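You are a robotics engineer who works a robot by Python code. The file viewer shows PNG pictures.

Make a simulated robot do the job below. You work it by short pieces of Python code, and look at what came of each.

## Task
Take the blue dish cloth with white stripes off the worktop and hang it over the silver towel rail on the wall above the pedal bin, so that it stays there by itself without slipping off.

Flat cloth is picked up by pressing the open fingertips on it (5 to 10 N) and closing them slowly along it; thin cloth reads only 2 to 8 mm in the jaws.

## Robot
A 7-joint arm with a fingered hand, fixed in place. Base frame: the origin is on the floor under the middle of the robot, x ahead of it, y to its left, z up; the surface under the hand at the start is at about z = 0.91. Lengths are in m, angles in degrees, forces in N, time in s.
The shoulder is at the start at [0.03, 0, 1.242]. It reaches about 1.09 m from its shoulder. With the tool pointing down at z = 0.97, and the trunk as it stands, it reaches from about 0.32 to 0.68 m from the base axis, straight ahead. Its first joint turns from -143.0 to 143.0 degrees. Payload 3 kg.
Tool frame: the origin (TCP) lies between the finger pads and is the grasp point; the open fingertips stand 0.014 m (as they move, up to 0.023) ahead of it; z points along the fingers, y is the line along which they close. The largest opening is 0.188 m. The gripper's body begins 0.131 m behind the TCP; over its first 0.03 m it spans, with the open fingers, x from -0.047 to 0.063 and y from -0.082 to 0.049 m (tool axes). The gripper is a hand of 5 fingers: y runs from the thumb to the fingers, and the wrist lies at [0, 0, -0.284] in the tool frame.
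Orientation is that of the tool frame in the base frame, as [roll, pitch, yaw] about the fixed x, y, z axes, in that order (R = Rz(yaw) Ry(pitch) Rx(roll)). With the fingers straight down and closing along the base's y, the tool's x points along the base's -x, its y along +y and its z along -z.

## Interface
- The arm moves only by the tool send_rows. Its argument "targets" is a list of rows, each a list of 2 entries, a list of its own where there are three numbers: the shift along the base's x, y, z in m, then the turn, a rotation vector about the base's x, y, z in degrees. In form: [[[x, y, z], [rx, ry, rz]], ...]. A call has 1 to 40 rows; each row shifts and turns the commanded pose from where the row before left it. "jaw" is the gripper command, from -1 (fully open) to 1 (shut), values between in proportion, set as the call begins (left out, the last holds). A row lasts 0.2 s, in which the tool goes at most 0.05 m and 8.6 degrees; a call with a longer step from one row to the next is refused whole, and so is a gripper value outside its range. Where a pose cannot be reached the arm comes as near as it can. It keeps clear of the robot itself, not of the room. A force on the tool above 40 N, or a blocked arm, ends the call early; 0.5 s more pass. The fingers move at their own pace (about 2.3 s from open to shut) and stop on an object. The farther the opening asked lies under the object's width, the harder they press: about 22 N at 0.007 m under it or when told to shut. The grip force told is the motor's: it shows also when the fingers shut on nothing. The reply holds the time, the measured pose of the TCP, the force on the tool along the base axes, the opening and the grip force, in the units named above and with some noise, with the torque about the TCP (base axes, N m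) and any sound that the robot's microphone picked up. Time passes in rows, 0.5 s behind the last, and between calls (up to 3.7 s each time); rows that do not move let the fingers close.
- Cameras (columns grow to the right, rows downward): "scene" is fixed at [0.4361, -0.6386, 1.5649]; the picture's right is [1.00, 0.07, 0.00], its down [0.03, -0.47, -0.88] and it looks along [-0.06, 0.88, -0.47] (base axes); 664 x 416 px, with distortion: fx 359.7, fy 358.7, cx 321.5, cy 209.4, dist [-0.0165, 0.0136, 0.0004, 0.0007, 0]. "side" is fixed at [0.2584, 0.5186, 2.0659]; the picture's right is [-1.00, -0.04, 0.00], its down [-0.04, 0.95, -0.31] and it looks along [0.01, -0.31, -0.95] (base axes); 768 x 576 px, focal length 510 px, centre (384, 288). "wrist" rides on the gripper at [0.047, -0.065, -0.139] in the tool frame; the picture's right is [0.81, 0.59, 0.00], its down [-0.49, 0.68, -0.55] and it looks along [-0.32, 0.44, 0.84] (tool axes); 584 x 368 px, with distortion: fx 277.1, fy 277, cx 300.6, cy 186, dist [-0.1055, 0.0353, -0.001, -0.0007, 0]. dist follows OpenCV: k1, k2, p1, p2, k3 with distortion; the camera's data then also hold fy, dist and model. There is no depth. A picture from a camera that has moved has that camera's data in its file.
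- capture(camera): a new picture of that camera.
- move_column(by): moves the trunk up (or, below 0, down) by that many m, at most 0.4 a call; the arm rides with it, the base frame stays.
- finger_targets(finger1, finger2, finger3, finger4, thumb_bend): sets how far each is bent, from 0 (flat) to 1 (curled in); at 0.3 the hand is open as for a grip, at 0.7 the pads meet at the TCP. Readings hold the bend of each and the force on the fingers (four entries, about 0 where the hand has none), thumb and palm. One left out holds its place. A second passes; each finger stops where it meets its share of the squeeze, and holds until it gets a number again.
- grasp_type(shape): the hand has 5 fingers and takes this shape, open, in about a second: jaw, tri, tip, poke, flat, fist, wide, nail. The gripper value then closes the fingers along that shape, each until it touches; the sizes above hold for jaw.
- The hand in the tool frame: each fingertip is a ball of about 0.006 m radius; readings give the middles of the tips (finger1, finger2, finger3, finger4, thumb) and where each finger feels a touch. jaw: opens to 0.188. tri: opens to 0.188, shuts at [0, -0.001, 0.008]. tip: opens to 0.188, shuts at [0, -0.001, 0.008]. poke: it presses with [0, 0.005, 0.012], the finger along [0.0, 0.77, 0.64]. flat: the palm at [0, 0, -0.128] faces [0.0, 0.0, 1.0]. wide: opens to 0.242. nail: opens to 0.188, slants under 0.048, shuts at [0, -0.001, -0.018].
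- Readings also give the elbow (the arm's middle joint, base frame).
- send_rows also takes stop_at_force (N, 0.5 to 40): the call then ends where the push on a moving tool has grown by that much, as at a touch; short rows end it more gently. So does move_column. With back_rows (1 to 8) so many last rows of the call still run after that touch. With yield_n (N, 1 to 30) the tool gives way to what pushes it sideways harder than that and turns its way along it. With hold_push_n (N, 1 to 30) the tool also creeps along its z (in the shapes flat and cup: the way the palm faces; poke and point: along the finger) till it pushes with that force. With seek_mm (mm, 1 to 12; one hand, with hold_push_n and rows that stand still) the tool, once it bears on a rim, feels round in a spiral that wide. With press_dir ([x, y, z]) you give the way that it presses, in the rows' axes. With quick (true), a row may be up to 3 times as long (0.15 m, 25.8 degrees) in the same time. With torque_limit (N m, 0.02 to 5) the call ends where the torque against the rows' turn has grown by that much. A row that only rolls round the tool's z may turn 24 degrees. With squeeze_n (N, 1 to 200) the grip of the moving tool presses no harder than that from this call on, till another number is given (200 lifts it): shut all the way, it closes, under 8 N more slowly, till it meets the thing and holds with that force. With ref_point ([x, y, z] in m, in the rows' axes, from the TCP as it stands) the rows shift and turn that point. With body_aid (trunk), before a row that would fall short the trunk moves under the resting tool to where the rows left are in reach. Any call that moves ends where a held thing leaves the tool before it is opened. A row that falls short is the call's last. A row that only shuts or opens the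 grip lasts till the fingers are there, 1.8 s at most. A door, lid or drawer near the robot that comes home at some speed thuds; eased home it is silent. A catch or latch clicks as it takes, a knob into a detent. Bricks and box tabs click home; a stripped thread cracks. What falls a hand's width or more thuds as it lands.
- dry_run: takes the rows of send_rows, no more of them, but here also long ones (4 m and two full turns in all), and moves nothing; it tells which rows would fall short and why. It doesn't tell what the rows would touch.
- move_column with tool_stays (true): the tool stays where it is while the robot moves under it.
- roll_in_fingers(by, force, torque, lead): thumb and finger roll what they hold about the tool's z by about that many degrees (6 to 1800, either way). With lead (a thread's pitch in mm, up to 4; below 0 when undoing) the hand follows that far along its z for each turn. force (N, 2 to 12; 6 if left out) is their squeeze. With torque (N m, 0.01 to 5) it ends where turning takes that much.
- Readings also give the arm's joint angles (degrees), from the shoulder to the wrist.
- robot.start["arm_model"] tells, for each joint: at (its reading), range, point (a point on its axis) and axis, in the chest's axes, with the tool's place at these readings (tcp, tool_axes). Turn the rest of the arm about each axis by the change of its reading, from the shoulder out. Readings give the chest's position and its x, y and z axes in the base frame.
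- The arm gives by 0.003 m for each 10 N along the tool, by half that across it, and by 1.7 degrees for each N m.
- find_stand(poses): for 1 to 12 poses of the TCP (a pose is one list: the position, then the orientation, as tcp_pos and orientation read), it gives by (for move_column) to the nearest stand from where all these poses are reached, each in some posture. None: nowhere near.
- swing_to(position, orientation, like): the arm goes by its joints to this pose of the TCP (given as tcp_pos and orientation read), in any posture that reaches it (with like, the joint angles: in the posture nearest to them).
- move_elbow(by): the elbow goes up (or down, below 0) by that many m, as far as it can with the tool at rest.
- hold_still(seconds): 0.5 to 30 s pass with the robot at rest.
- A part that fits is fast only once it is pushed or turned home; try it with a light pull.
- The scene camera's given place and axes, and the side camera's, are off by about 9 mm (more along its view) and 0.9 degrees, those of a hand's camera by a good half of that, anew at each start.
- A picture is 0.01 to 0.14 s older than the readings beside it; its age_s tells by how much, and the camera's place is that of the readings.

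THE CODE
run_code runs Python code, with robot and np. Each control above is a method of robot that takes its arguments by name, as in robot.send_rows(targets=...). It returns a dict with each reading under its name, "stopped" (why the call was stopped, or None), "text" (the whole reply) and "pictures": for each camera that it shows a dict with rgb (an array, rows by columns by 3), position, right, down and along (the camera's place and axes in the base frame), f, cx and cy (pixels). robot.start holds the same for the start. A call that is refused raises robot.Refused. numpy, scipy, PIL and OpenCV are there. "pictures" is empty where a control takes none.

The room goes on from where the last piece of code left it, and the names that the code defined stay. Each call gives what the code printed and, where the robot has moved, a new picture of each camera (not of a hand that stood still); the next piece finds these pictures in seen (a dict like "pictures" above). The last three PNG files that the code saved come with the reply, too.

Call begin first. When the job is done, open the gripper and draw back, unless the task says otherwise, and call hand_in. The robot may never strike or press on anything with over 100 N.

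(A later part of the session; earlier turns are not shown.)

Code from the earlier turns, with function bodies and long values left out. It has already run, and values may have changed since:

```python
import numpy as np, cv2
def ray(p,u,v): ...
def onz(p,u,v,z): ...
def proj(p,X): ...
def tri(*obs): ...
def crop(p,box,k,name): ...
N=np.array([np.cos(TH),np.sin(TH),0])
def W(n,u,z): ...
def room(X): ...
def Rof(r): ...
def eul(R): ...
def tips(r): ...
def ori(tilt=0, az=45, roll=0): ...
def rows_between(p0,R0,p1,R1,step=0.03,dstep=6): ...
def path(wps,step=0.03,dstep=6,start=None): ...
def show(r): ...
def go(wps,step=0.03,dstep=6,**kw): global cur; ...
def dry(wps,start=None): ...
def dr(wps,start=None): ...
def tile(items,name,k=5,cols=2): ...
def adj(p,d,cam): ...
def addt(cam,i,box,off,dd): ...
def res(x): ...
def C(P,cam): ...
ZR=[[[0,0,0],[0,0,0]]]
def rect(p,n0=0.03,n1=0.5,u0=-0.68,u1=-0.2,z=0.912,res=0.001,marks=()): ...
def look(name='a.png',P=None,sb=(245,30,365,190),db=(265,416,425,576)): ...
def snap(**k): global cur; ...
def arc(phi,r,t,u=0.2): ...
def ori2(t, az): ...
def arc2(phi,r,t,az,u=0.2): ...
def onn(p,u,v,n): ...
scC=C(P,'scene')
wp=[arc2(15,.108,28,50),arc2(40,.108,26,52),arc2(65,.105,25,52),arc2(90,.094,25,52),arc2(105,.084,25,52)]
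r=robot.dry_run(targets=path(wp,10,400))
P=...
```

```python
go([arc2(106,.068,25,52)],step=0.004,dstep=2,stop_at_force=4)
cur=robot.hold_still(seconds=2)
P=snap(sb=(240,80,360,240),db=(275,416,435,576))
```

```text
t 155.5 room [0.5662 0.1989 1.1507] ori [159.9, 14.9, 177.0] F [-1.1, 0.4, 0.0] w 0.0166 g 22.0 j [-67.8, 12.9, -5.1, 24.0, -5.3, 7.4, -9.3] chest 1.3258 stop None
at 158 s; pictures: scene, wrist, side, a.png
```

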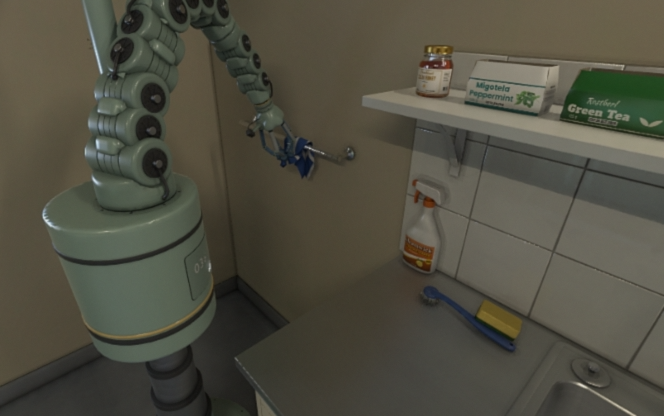

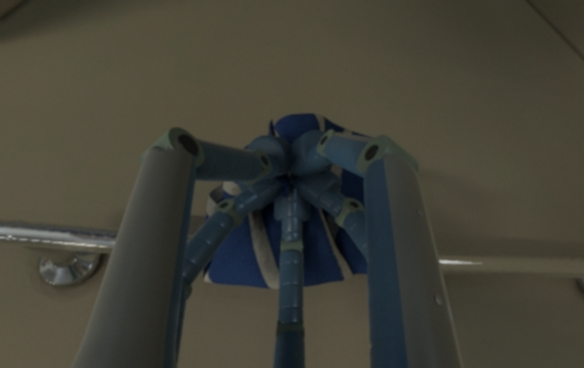

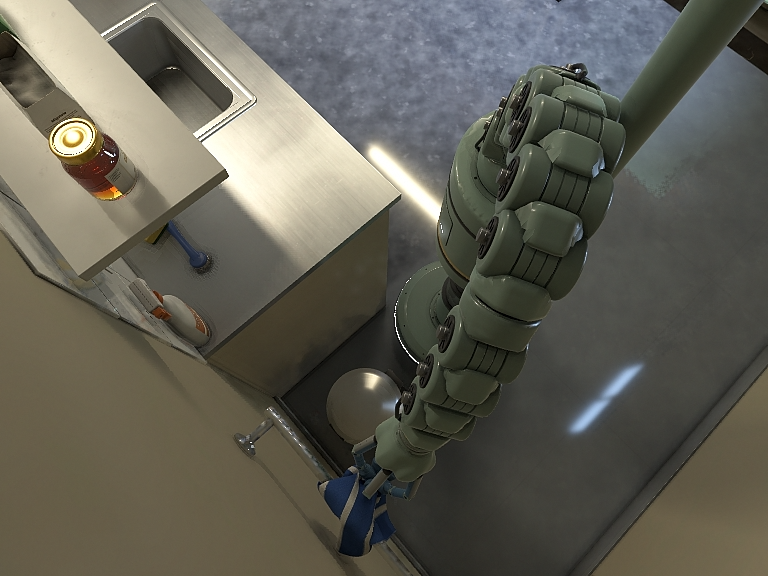

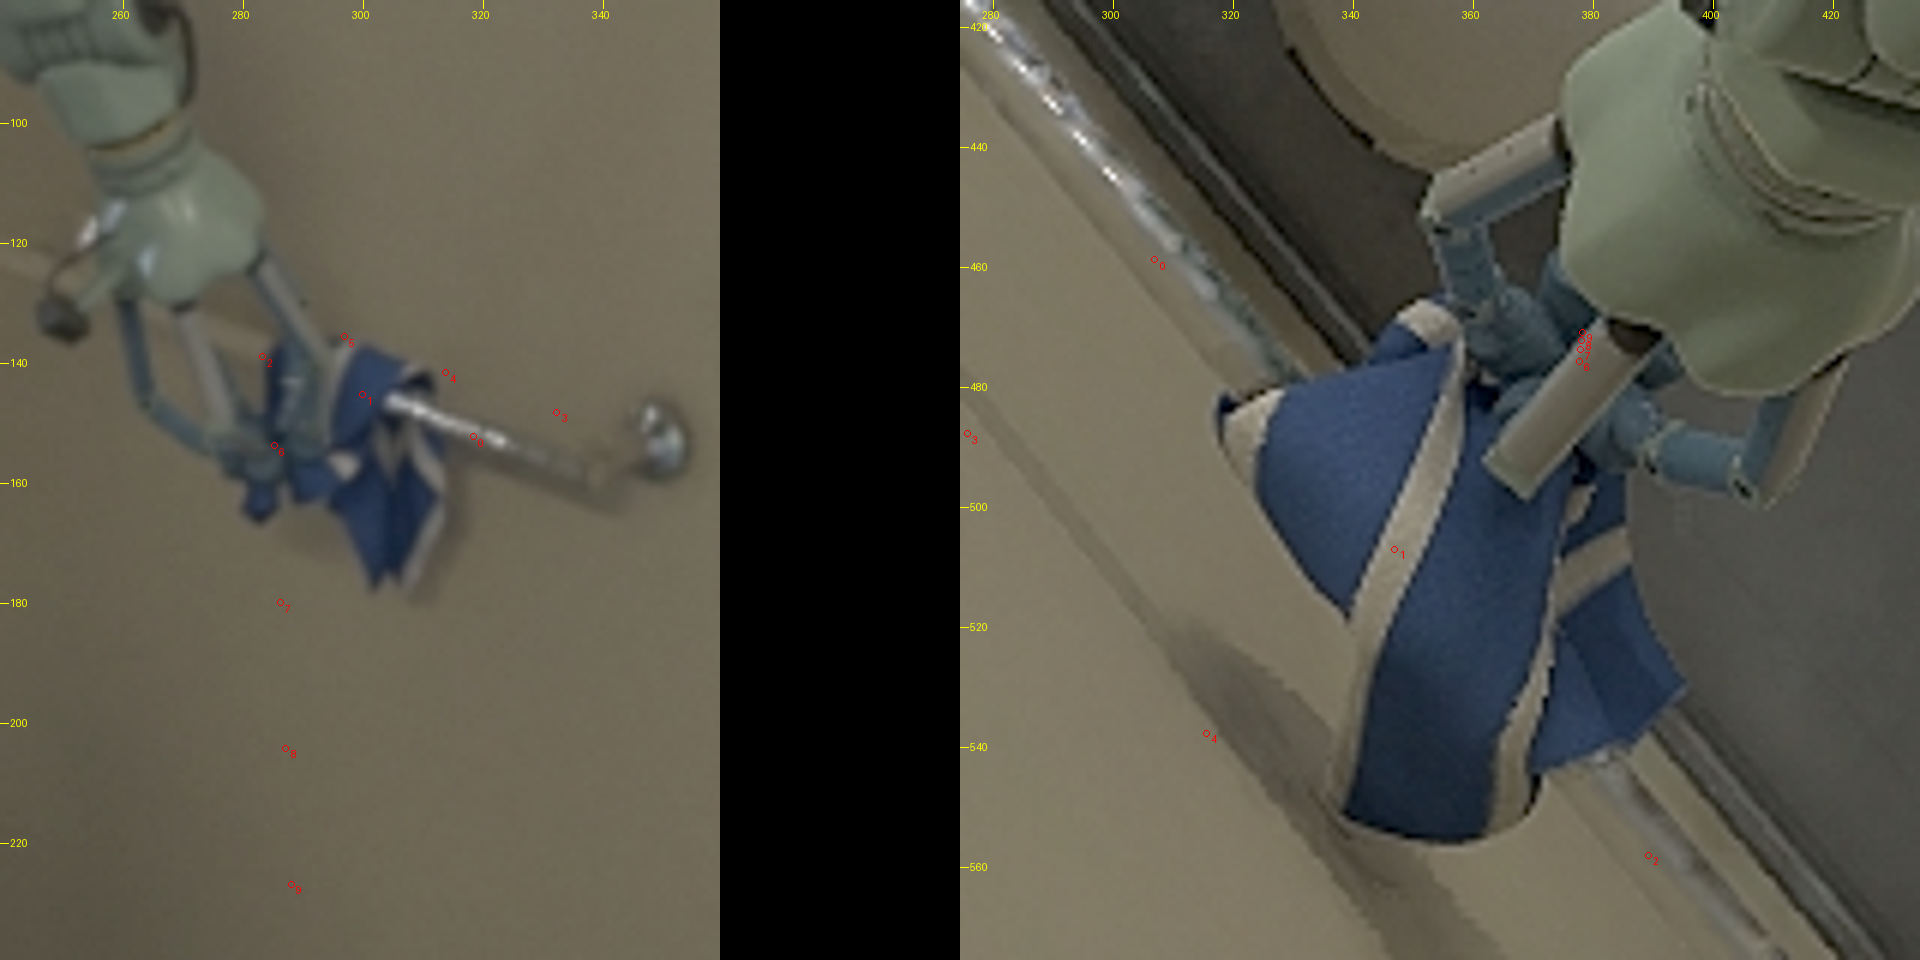

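```python
go([arc2(116,.083,25,52)],step=0.004,dstep=2,stop_at_force=4)
P=snap(name='b.png',sb=(240,80,360,240),db=(275,416,435,576))
for j in (0.75,0.6,0.45):
    cur=robot.send_rows(targets=ZR*3,jaw=j);show(cur)
P=snap(sb=(240,80,360,240),db=(275,416,435,576))
```

```text
t 159.9 room [0.5606 0.1998 1.1303] ori [160.0, 15.4, 177.4] F [-0.9, 0.4, 0.1] w 0.0166 g 21.5 j [-67.7, 13.3, -6.2, 24.7, -4.8, 6.0, -8.2] chest 1.3258 stop None
t 162.0 room [0.5607 0.1998 1.1304] ori [160.0, 15.4, 177.4] F [0.3, 0.2, -0.1] w 0.0225 g 0.2 j [-67.7, 13.3, -6.2, 24.7, -4.8, 6.0, -8.3] chest 1.3258 stop None
t 163.5 room [0.5607 0.1998 1.1304] ori [160.0, 15.4, 177.4] F [-0.5, -0.1, 0.6] w 0.0365 g 0.1 j [-67.7, 13.3, -6.2, 24.7, -4.8, 6.0, -8.2] chest 1.3258 stop None
t 164.8 room [0.5607 0.1998 1.1304] ori [160.0, 15.4, 177.4] F [-0.1, 0.5, -0.1] w 0.0506 g 0.1 j [-67.7, 13.3, -6.2, 24.7, -4.8, 6.0, -8.2] chest 1.3258 stop None
at 166 s; pictures: scene, wrist, side, b.png, a.png
```

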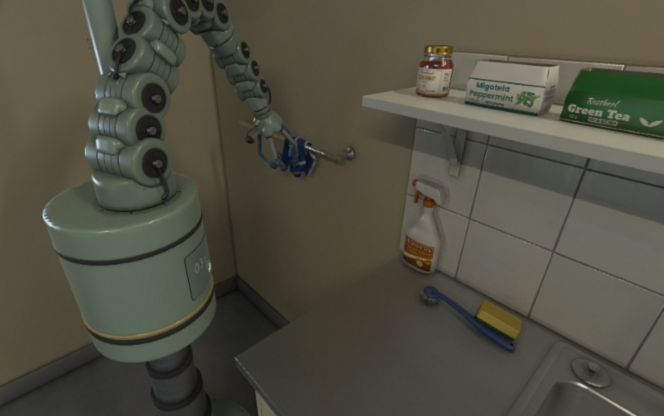

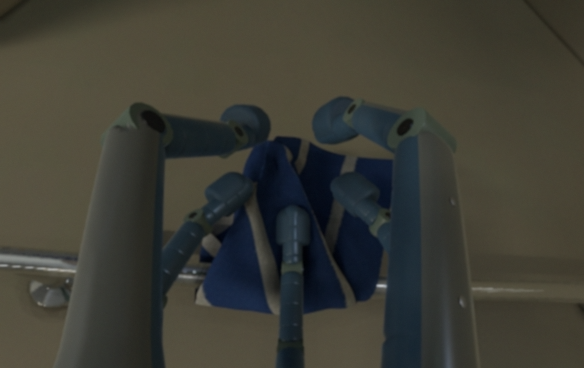

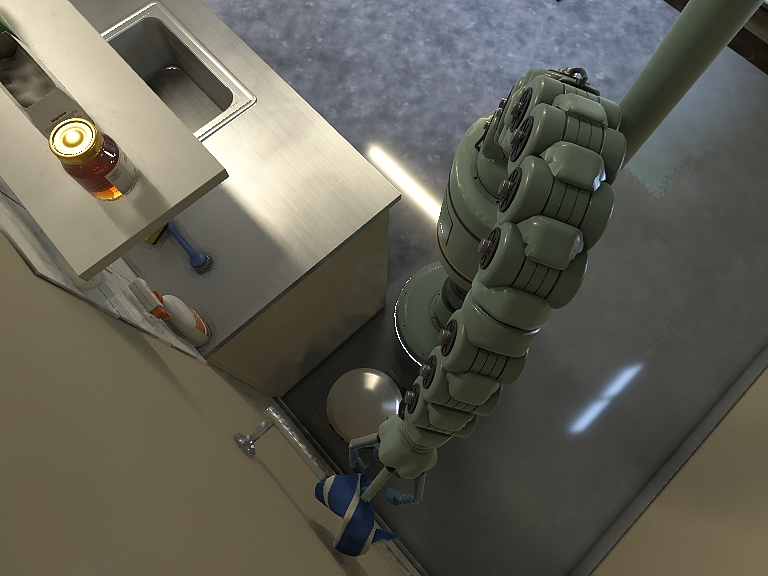

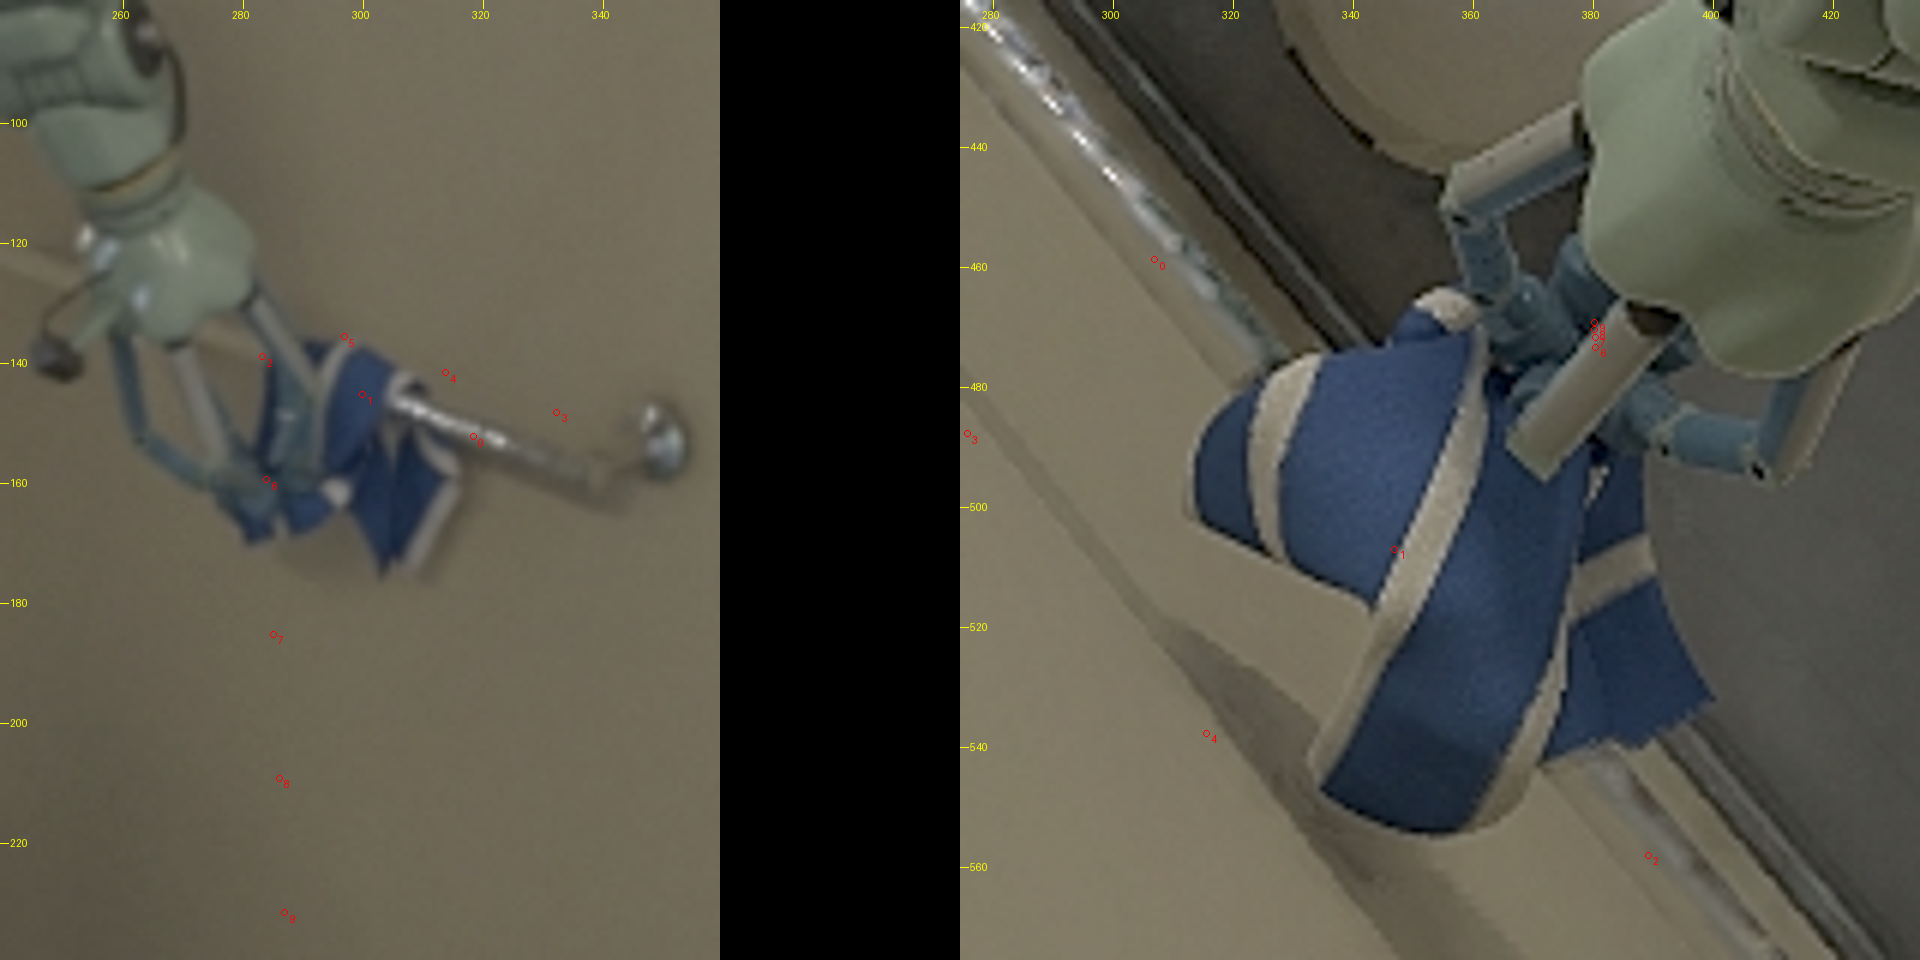

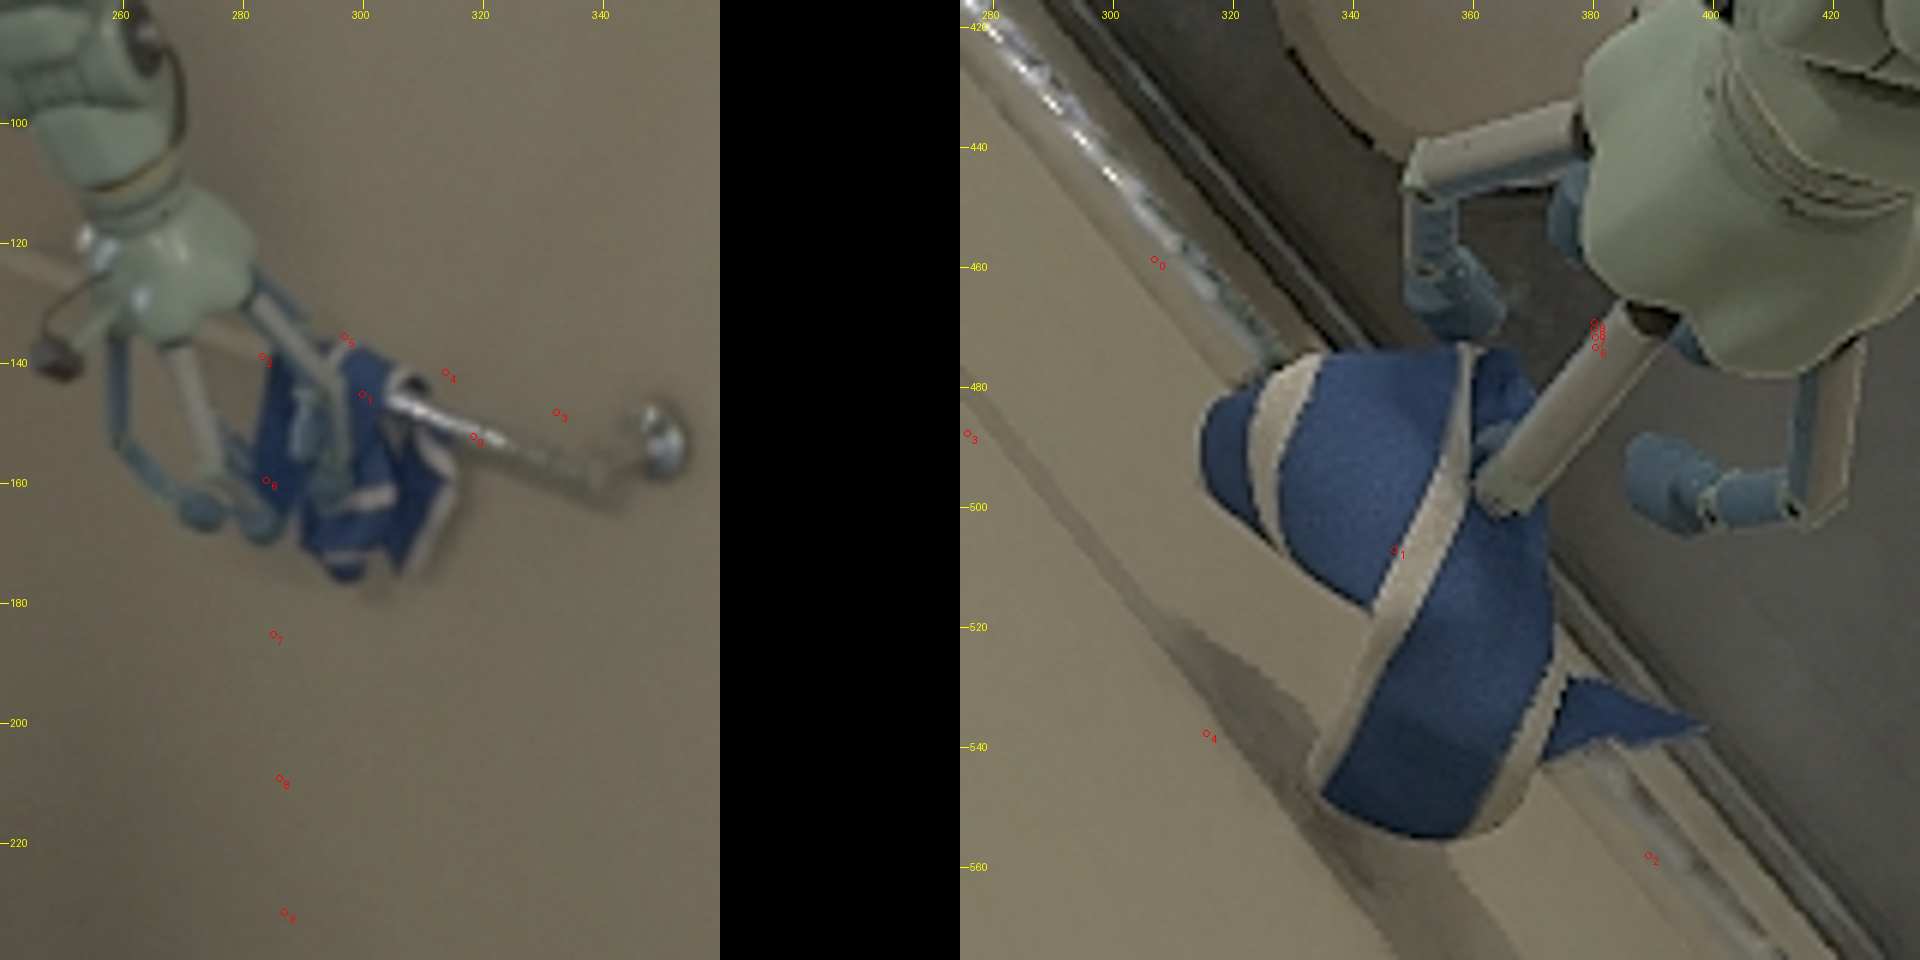

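```python
wp=[(W(0.525,0.2,1.135),ori2(21,52)),(W(0.46,0.17,1.15),ori2(10,52))]
r=robot.dry_run(targets=path(wp,10,400));print(r['text'])
if r['text'].startswith('every'):
    go(wp,step=0.006,dstep=2,stop_at_force=6)
    P1=snap(sb=(250,100,350,200),db=(295,456,415,576))
```

```text
every row is in reach
fingertips at the last pose, as now bent (base frame): [[0.174, 0.438, 1.137], [0.186, 0.474, 1.143], [0.224, 0.474, 1.147], [0.236, 0.438, 1.143], [0.205, 0.416, 1.137]]
t 170.4 room [0.4597 0.1705 1.1494] ori [172.0, 6.2, 179.5] F [0.9, 0.6, -0.9] w 0.0506 g 0.0 j [-72.2, 10.2, 1.8, 26.1, -10.6, 11.8, -11.6] chest 1.3266 stop None
at 171 s; pictures: scene, wrist, side, a.png
```

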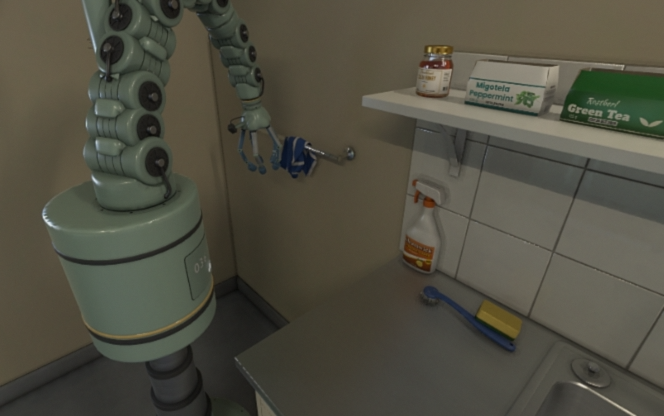

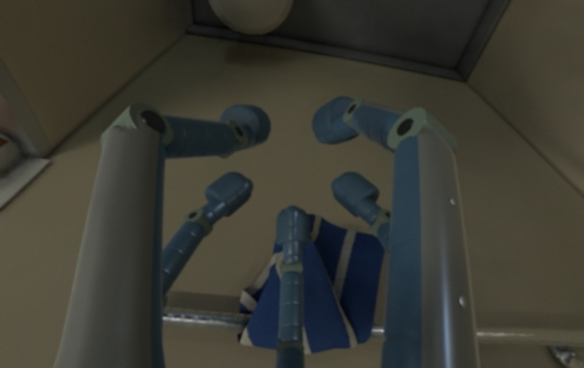

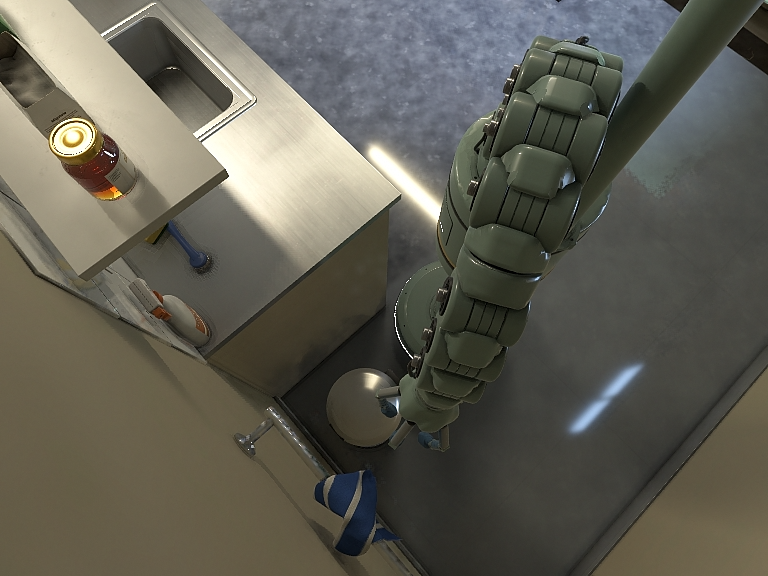

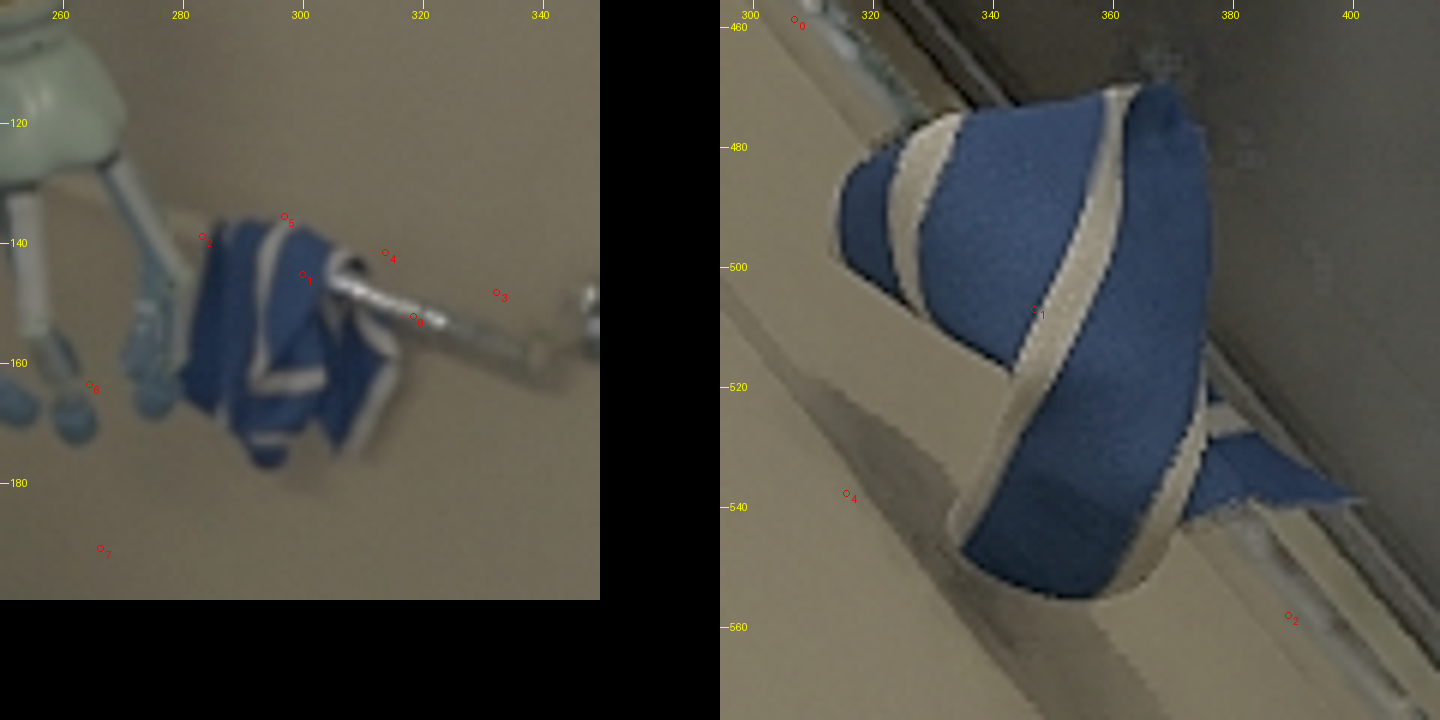

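```python
wp=[(W(0.44,0.13,1.20),ori2(8,52))]
r=robot.dry_run(targets=path(wp,10,400));print(r['text'])
if r['text'].startswith('every'):
    go(wp,step=0.015,dstep=3)
cur=robot.send_rows(targets=ZR*8,jaw=-1);show(cur)
Pa={c:robot.capture(camera=c)['pictures'][c] for c in ('scene','side','wrist')}
cur=robot.hold_still(seconds=30);print(cur['text'])
Pb={c:robot.capture(camera=c)['pictures'][c] for c in ('scene','side','wrist')}
tile([(Q[c],b,[]) for Q in (Pa,Pb) for c,b in (('scene',(245,100,365,220)),('side',(295,456,415,576)),('wrist',(270,200,420,330)))],'a.png',5,3)
def blue(p,box):
    a=p['rgb'][box[1]:box[3],box[0]:box[2]].astype(int);m=(a[...,2]>a[...,0]+20);ys,xs_=np.nonzero(m);return m.sum(),round(xs_.mean(),2),round(ys.mean(),2)
for Q in (P1,Pa,Pb): print(blue(Q['side'],(305,465,410,570)),blue(Q['scene'],(282,130,320,185)))
```

```text
every row is in reach
fingertips at the last pose, as now bent (base frame): [[0.189, 0.395, 1.189], [0.201, 0.431, 1.194], [0.239, 0.431, 1.197], [0.251, 0.395, 1.194], [0.22, 0.373, 1.189]]
t 172.5 room [0.4385 0.1304 1.1994] ori [173.6, 4.6, 179.8] F [0.1, 0.0, -0.4] w 0.0506 g 0.1 j [-69.0, 7.3, 3.9, 26.5, -12.7, 14.9, -15.8] chest 1.3266 stop None
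t 175.8 room [0.4386 0.1306 1.1996] ori [173.7, 4.7, 179.7] F [1.1, -0.3, 0.6] w 0.1867 g 0.0 j [-69.1, 7.3, 3.9, 26.5, -12.7, 14.9, -15.8] chest 1.3266 stop None
clock: 205.8
tcp_pos: [0.2178, 0.4025, 1.1995]
orientation: [173.7, 4.7, 179.7]
contact_force: [1.2, 0.1, -0.1]
mean force: [-0.02, 0.03, 0.02]
moment: [0.01, 0.02, -0.01]
width: 0.1867
grasp_force: 0.0
shape: jaw
bend: [0.3, 0.3, 0.3, 0.3, 0.31]
finger forces: [0.0, 0.1, 0.0, 0.1, 0.0, 0.1]
fingertips: [[0.0947, -0.0302, 0.0081], [0.0588, 0.0818, 0.0081], [-0.0582, 0.0809, 0.0077], [-0.0948, -0.032, 0.0072], [-0.0004, -0.0998, 0.007]]
joint angles: [-69.1, 7.3, 3.9, 26.5, -12.7, 14.9, -15.8]
elbow: [0.1436, 0.2271, 1.652]
trunk travel left (down, up): [-0.35, 0.14]
chest position: [0.0002, -0.0004, 1.3266]
chest axes: [[1.0, 0.0, 0.0], [0.0, 1.0, 0.0], [0.0, 0.0, 1.0]]
(np.int64(2222), np.float64(50.8), np.float64(38.82)) (np.int64(516), np.float64(12.96), np.float64(25.63))
(np.int64(2216), np.float64(51.0), np.float64(38.67)) (np.int64(453), np.float64(13.02), np.float64(27.11))
(np.int64(2231), np.float64(51.04), np.float64(38.7)) (np.int64(449), np.float64(12.75), np.float64(27.1))
at 206 s; pictures: scene, wrist, side
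```

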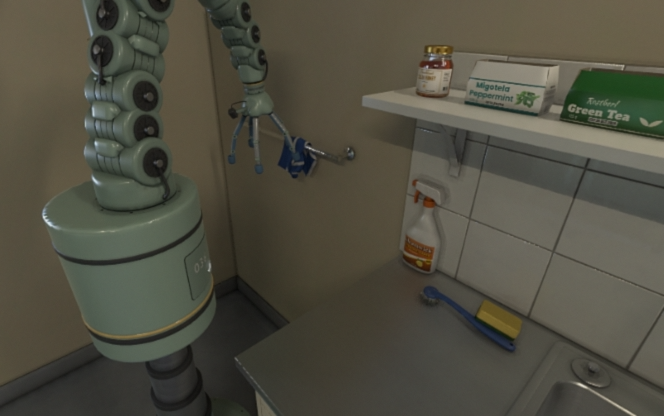

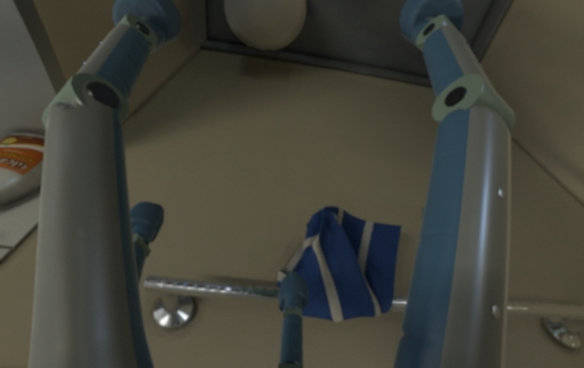

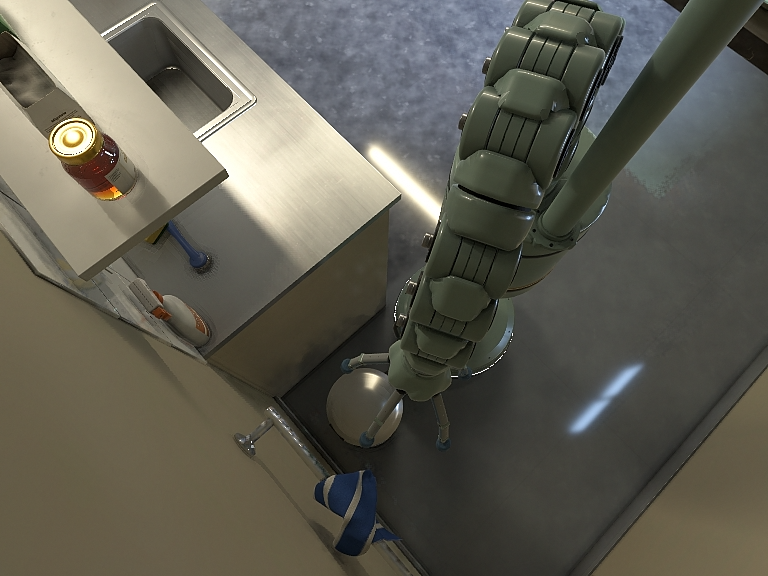

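```python
wp=[(W(0.39,-0.01,1.25),ori2(0,52))]
r=robot.dry_run(targets=path(wp,10,400));print(r['text'])
if r['text'].startswith('every'):
    go(wp,step=0.015,dstep=3)
cur=robot.hold_still(seconds=10)
Pc={c:robot.capture(camera=c)['pictures'][c] for c in ('scene','side')}
print(blue(Pc['side'],(305,465,410,570)))
tile([(Pc['scene'],(245,100,365,220),[]),(Pc['side'],(295,456,415,576),[])],'a.png',6,2)
```

```text
every row is in reach
fingertips at the last pose, as now bent (base frame): [[0.189, 0.239, 1.243], [0.225, 0.351, 1.243], [0.343, 0.351, 1.244], [0.379, 0.239, 1.243], [0.285, 0.17, 1.244]]
t 208.5 room [ 0.3938 -0.009   1.2494] ori [179.7, 0.0, -179.9] F [0.3, 0.1, -0.6] w 0.1868 g 0.0 j [-54.2, 4.0, 10.1, 26.4, -21.9, 21.1, -30.1] chest 1.3266 stop None
(np.int64(2219), np.float64(51.06), np.float64(38.71))
at 218 s; pictures: scene, wrist, side, a.png
```

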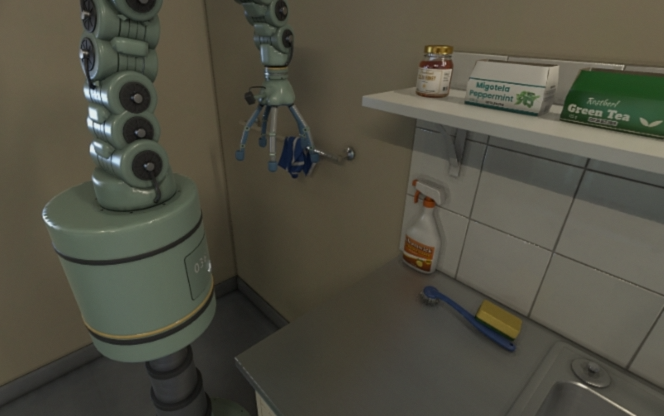

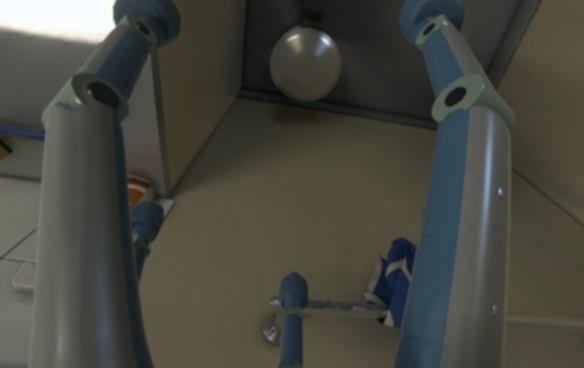

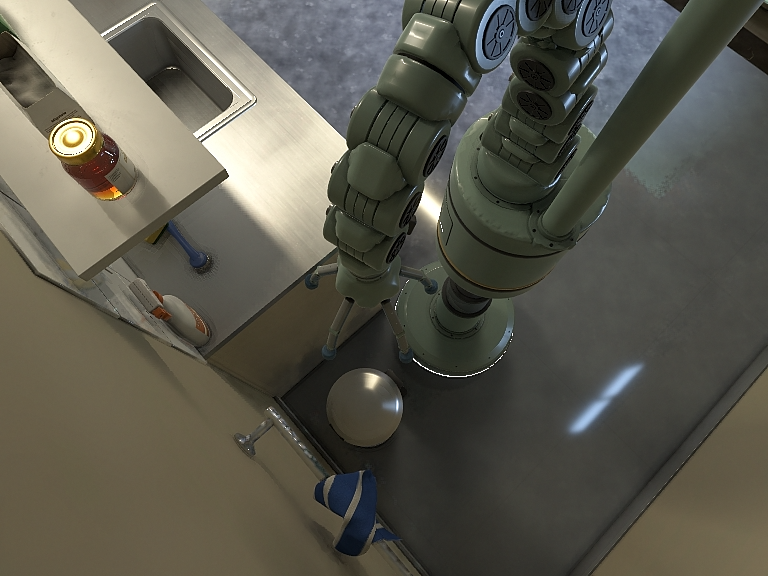

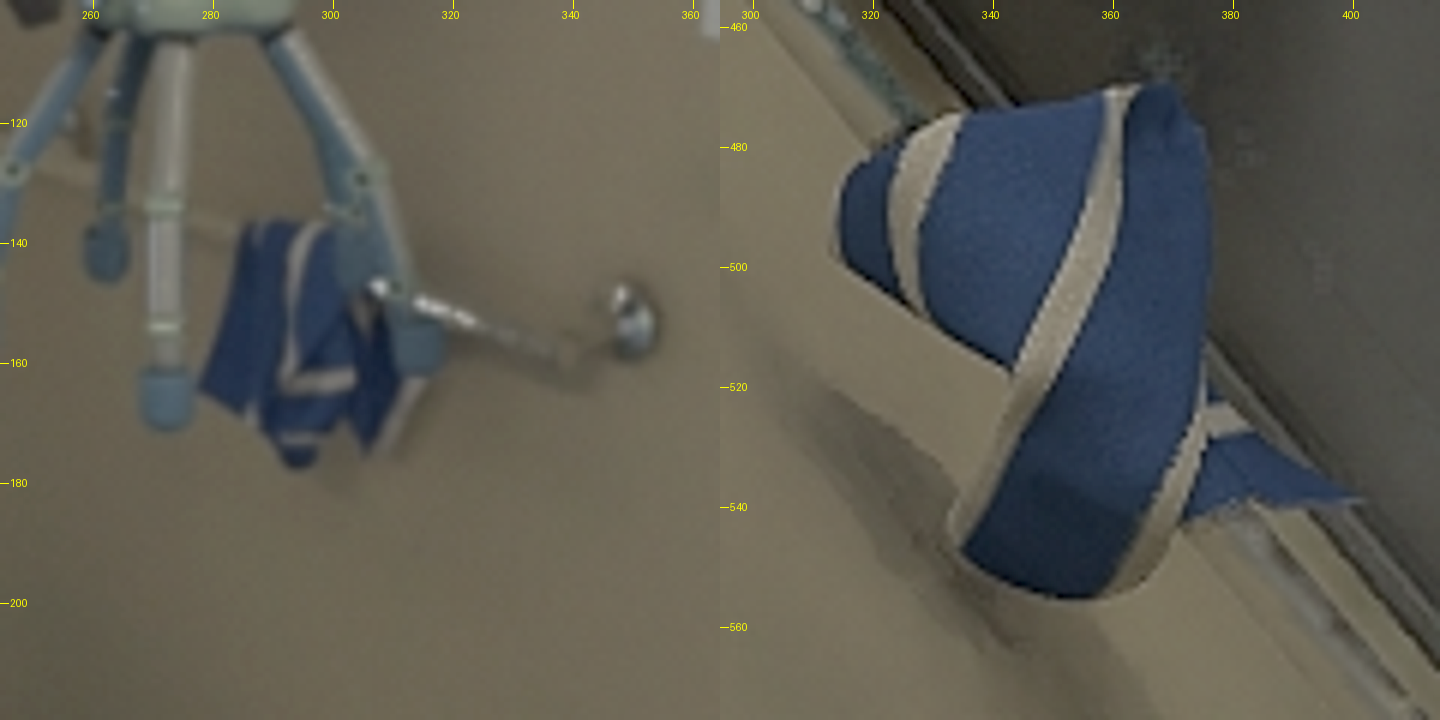

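Request:
hand_in()

```text
Handed in.
```

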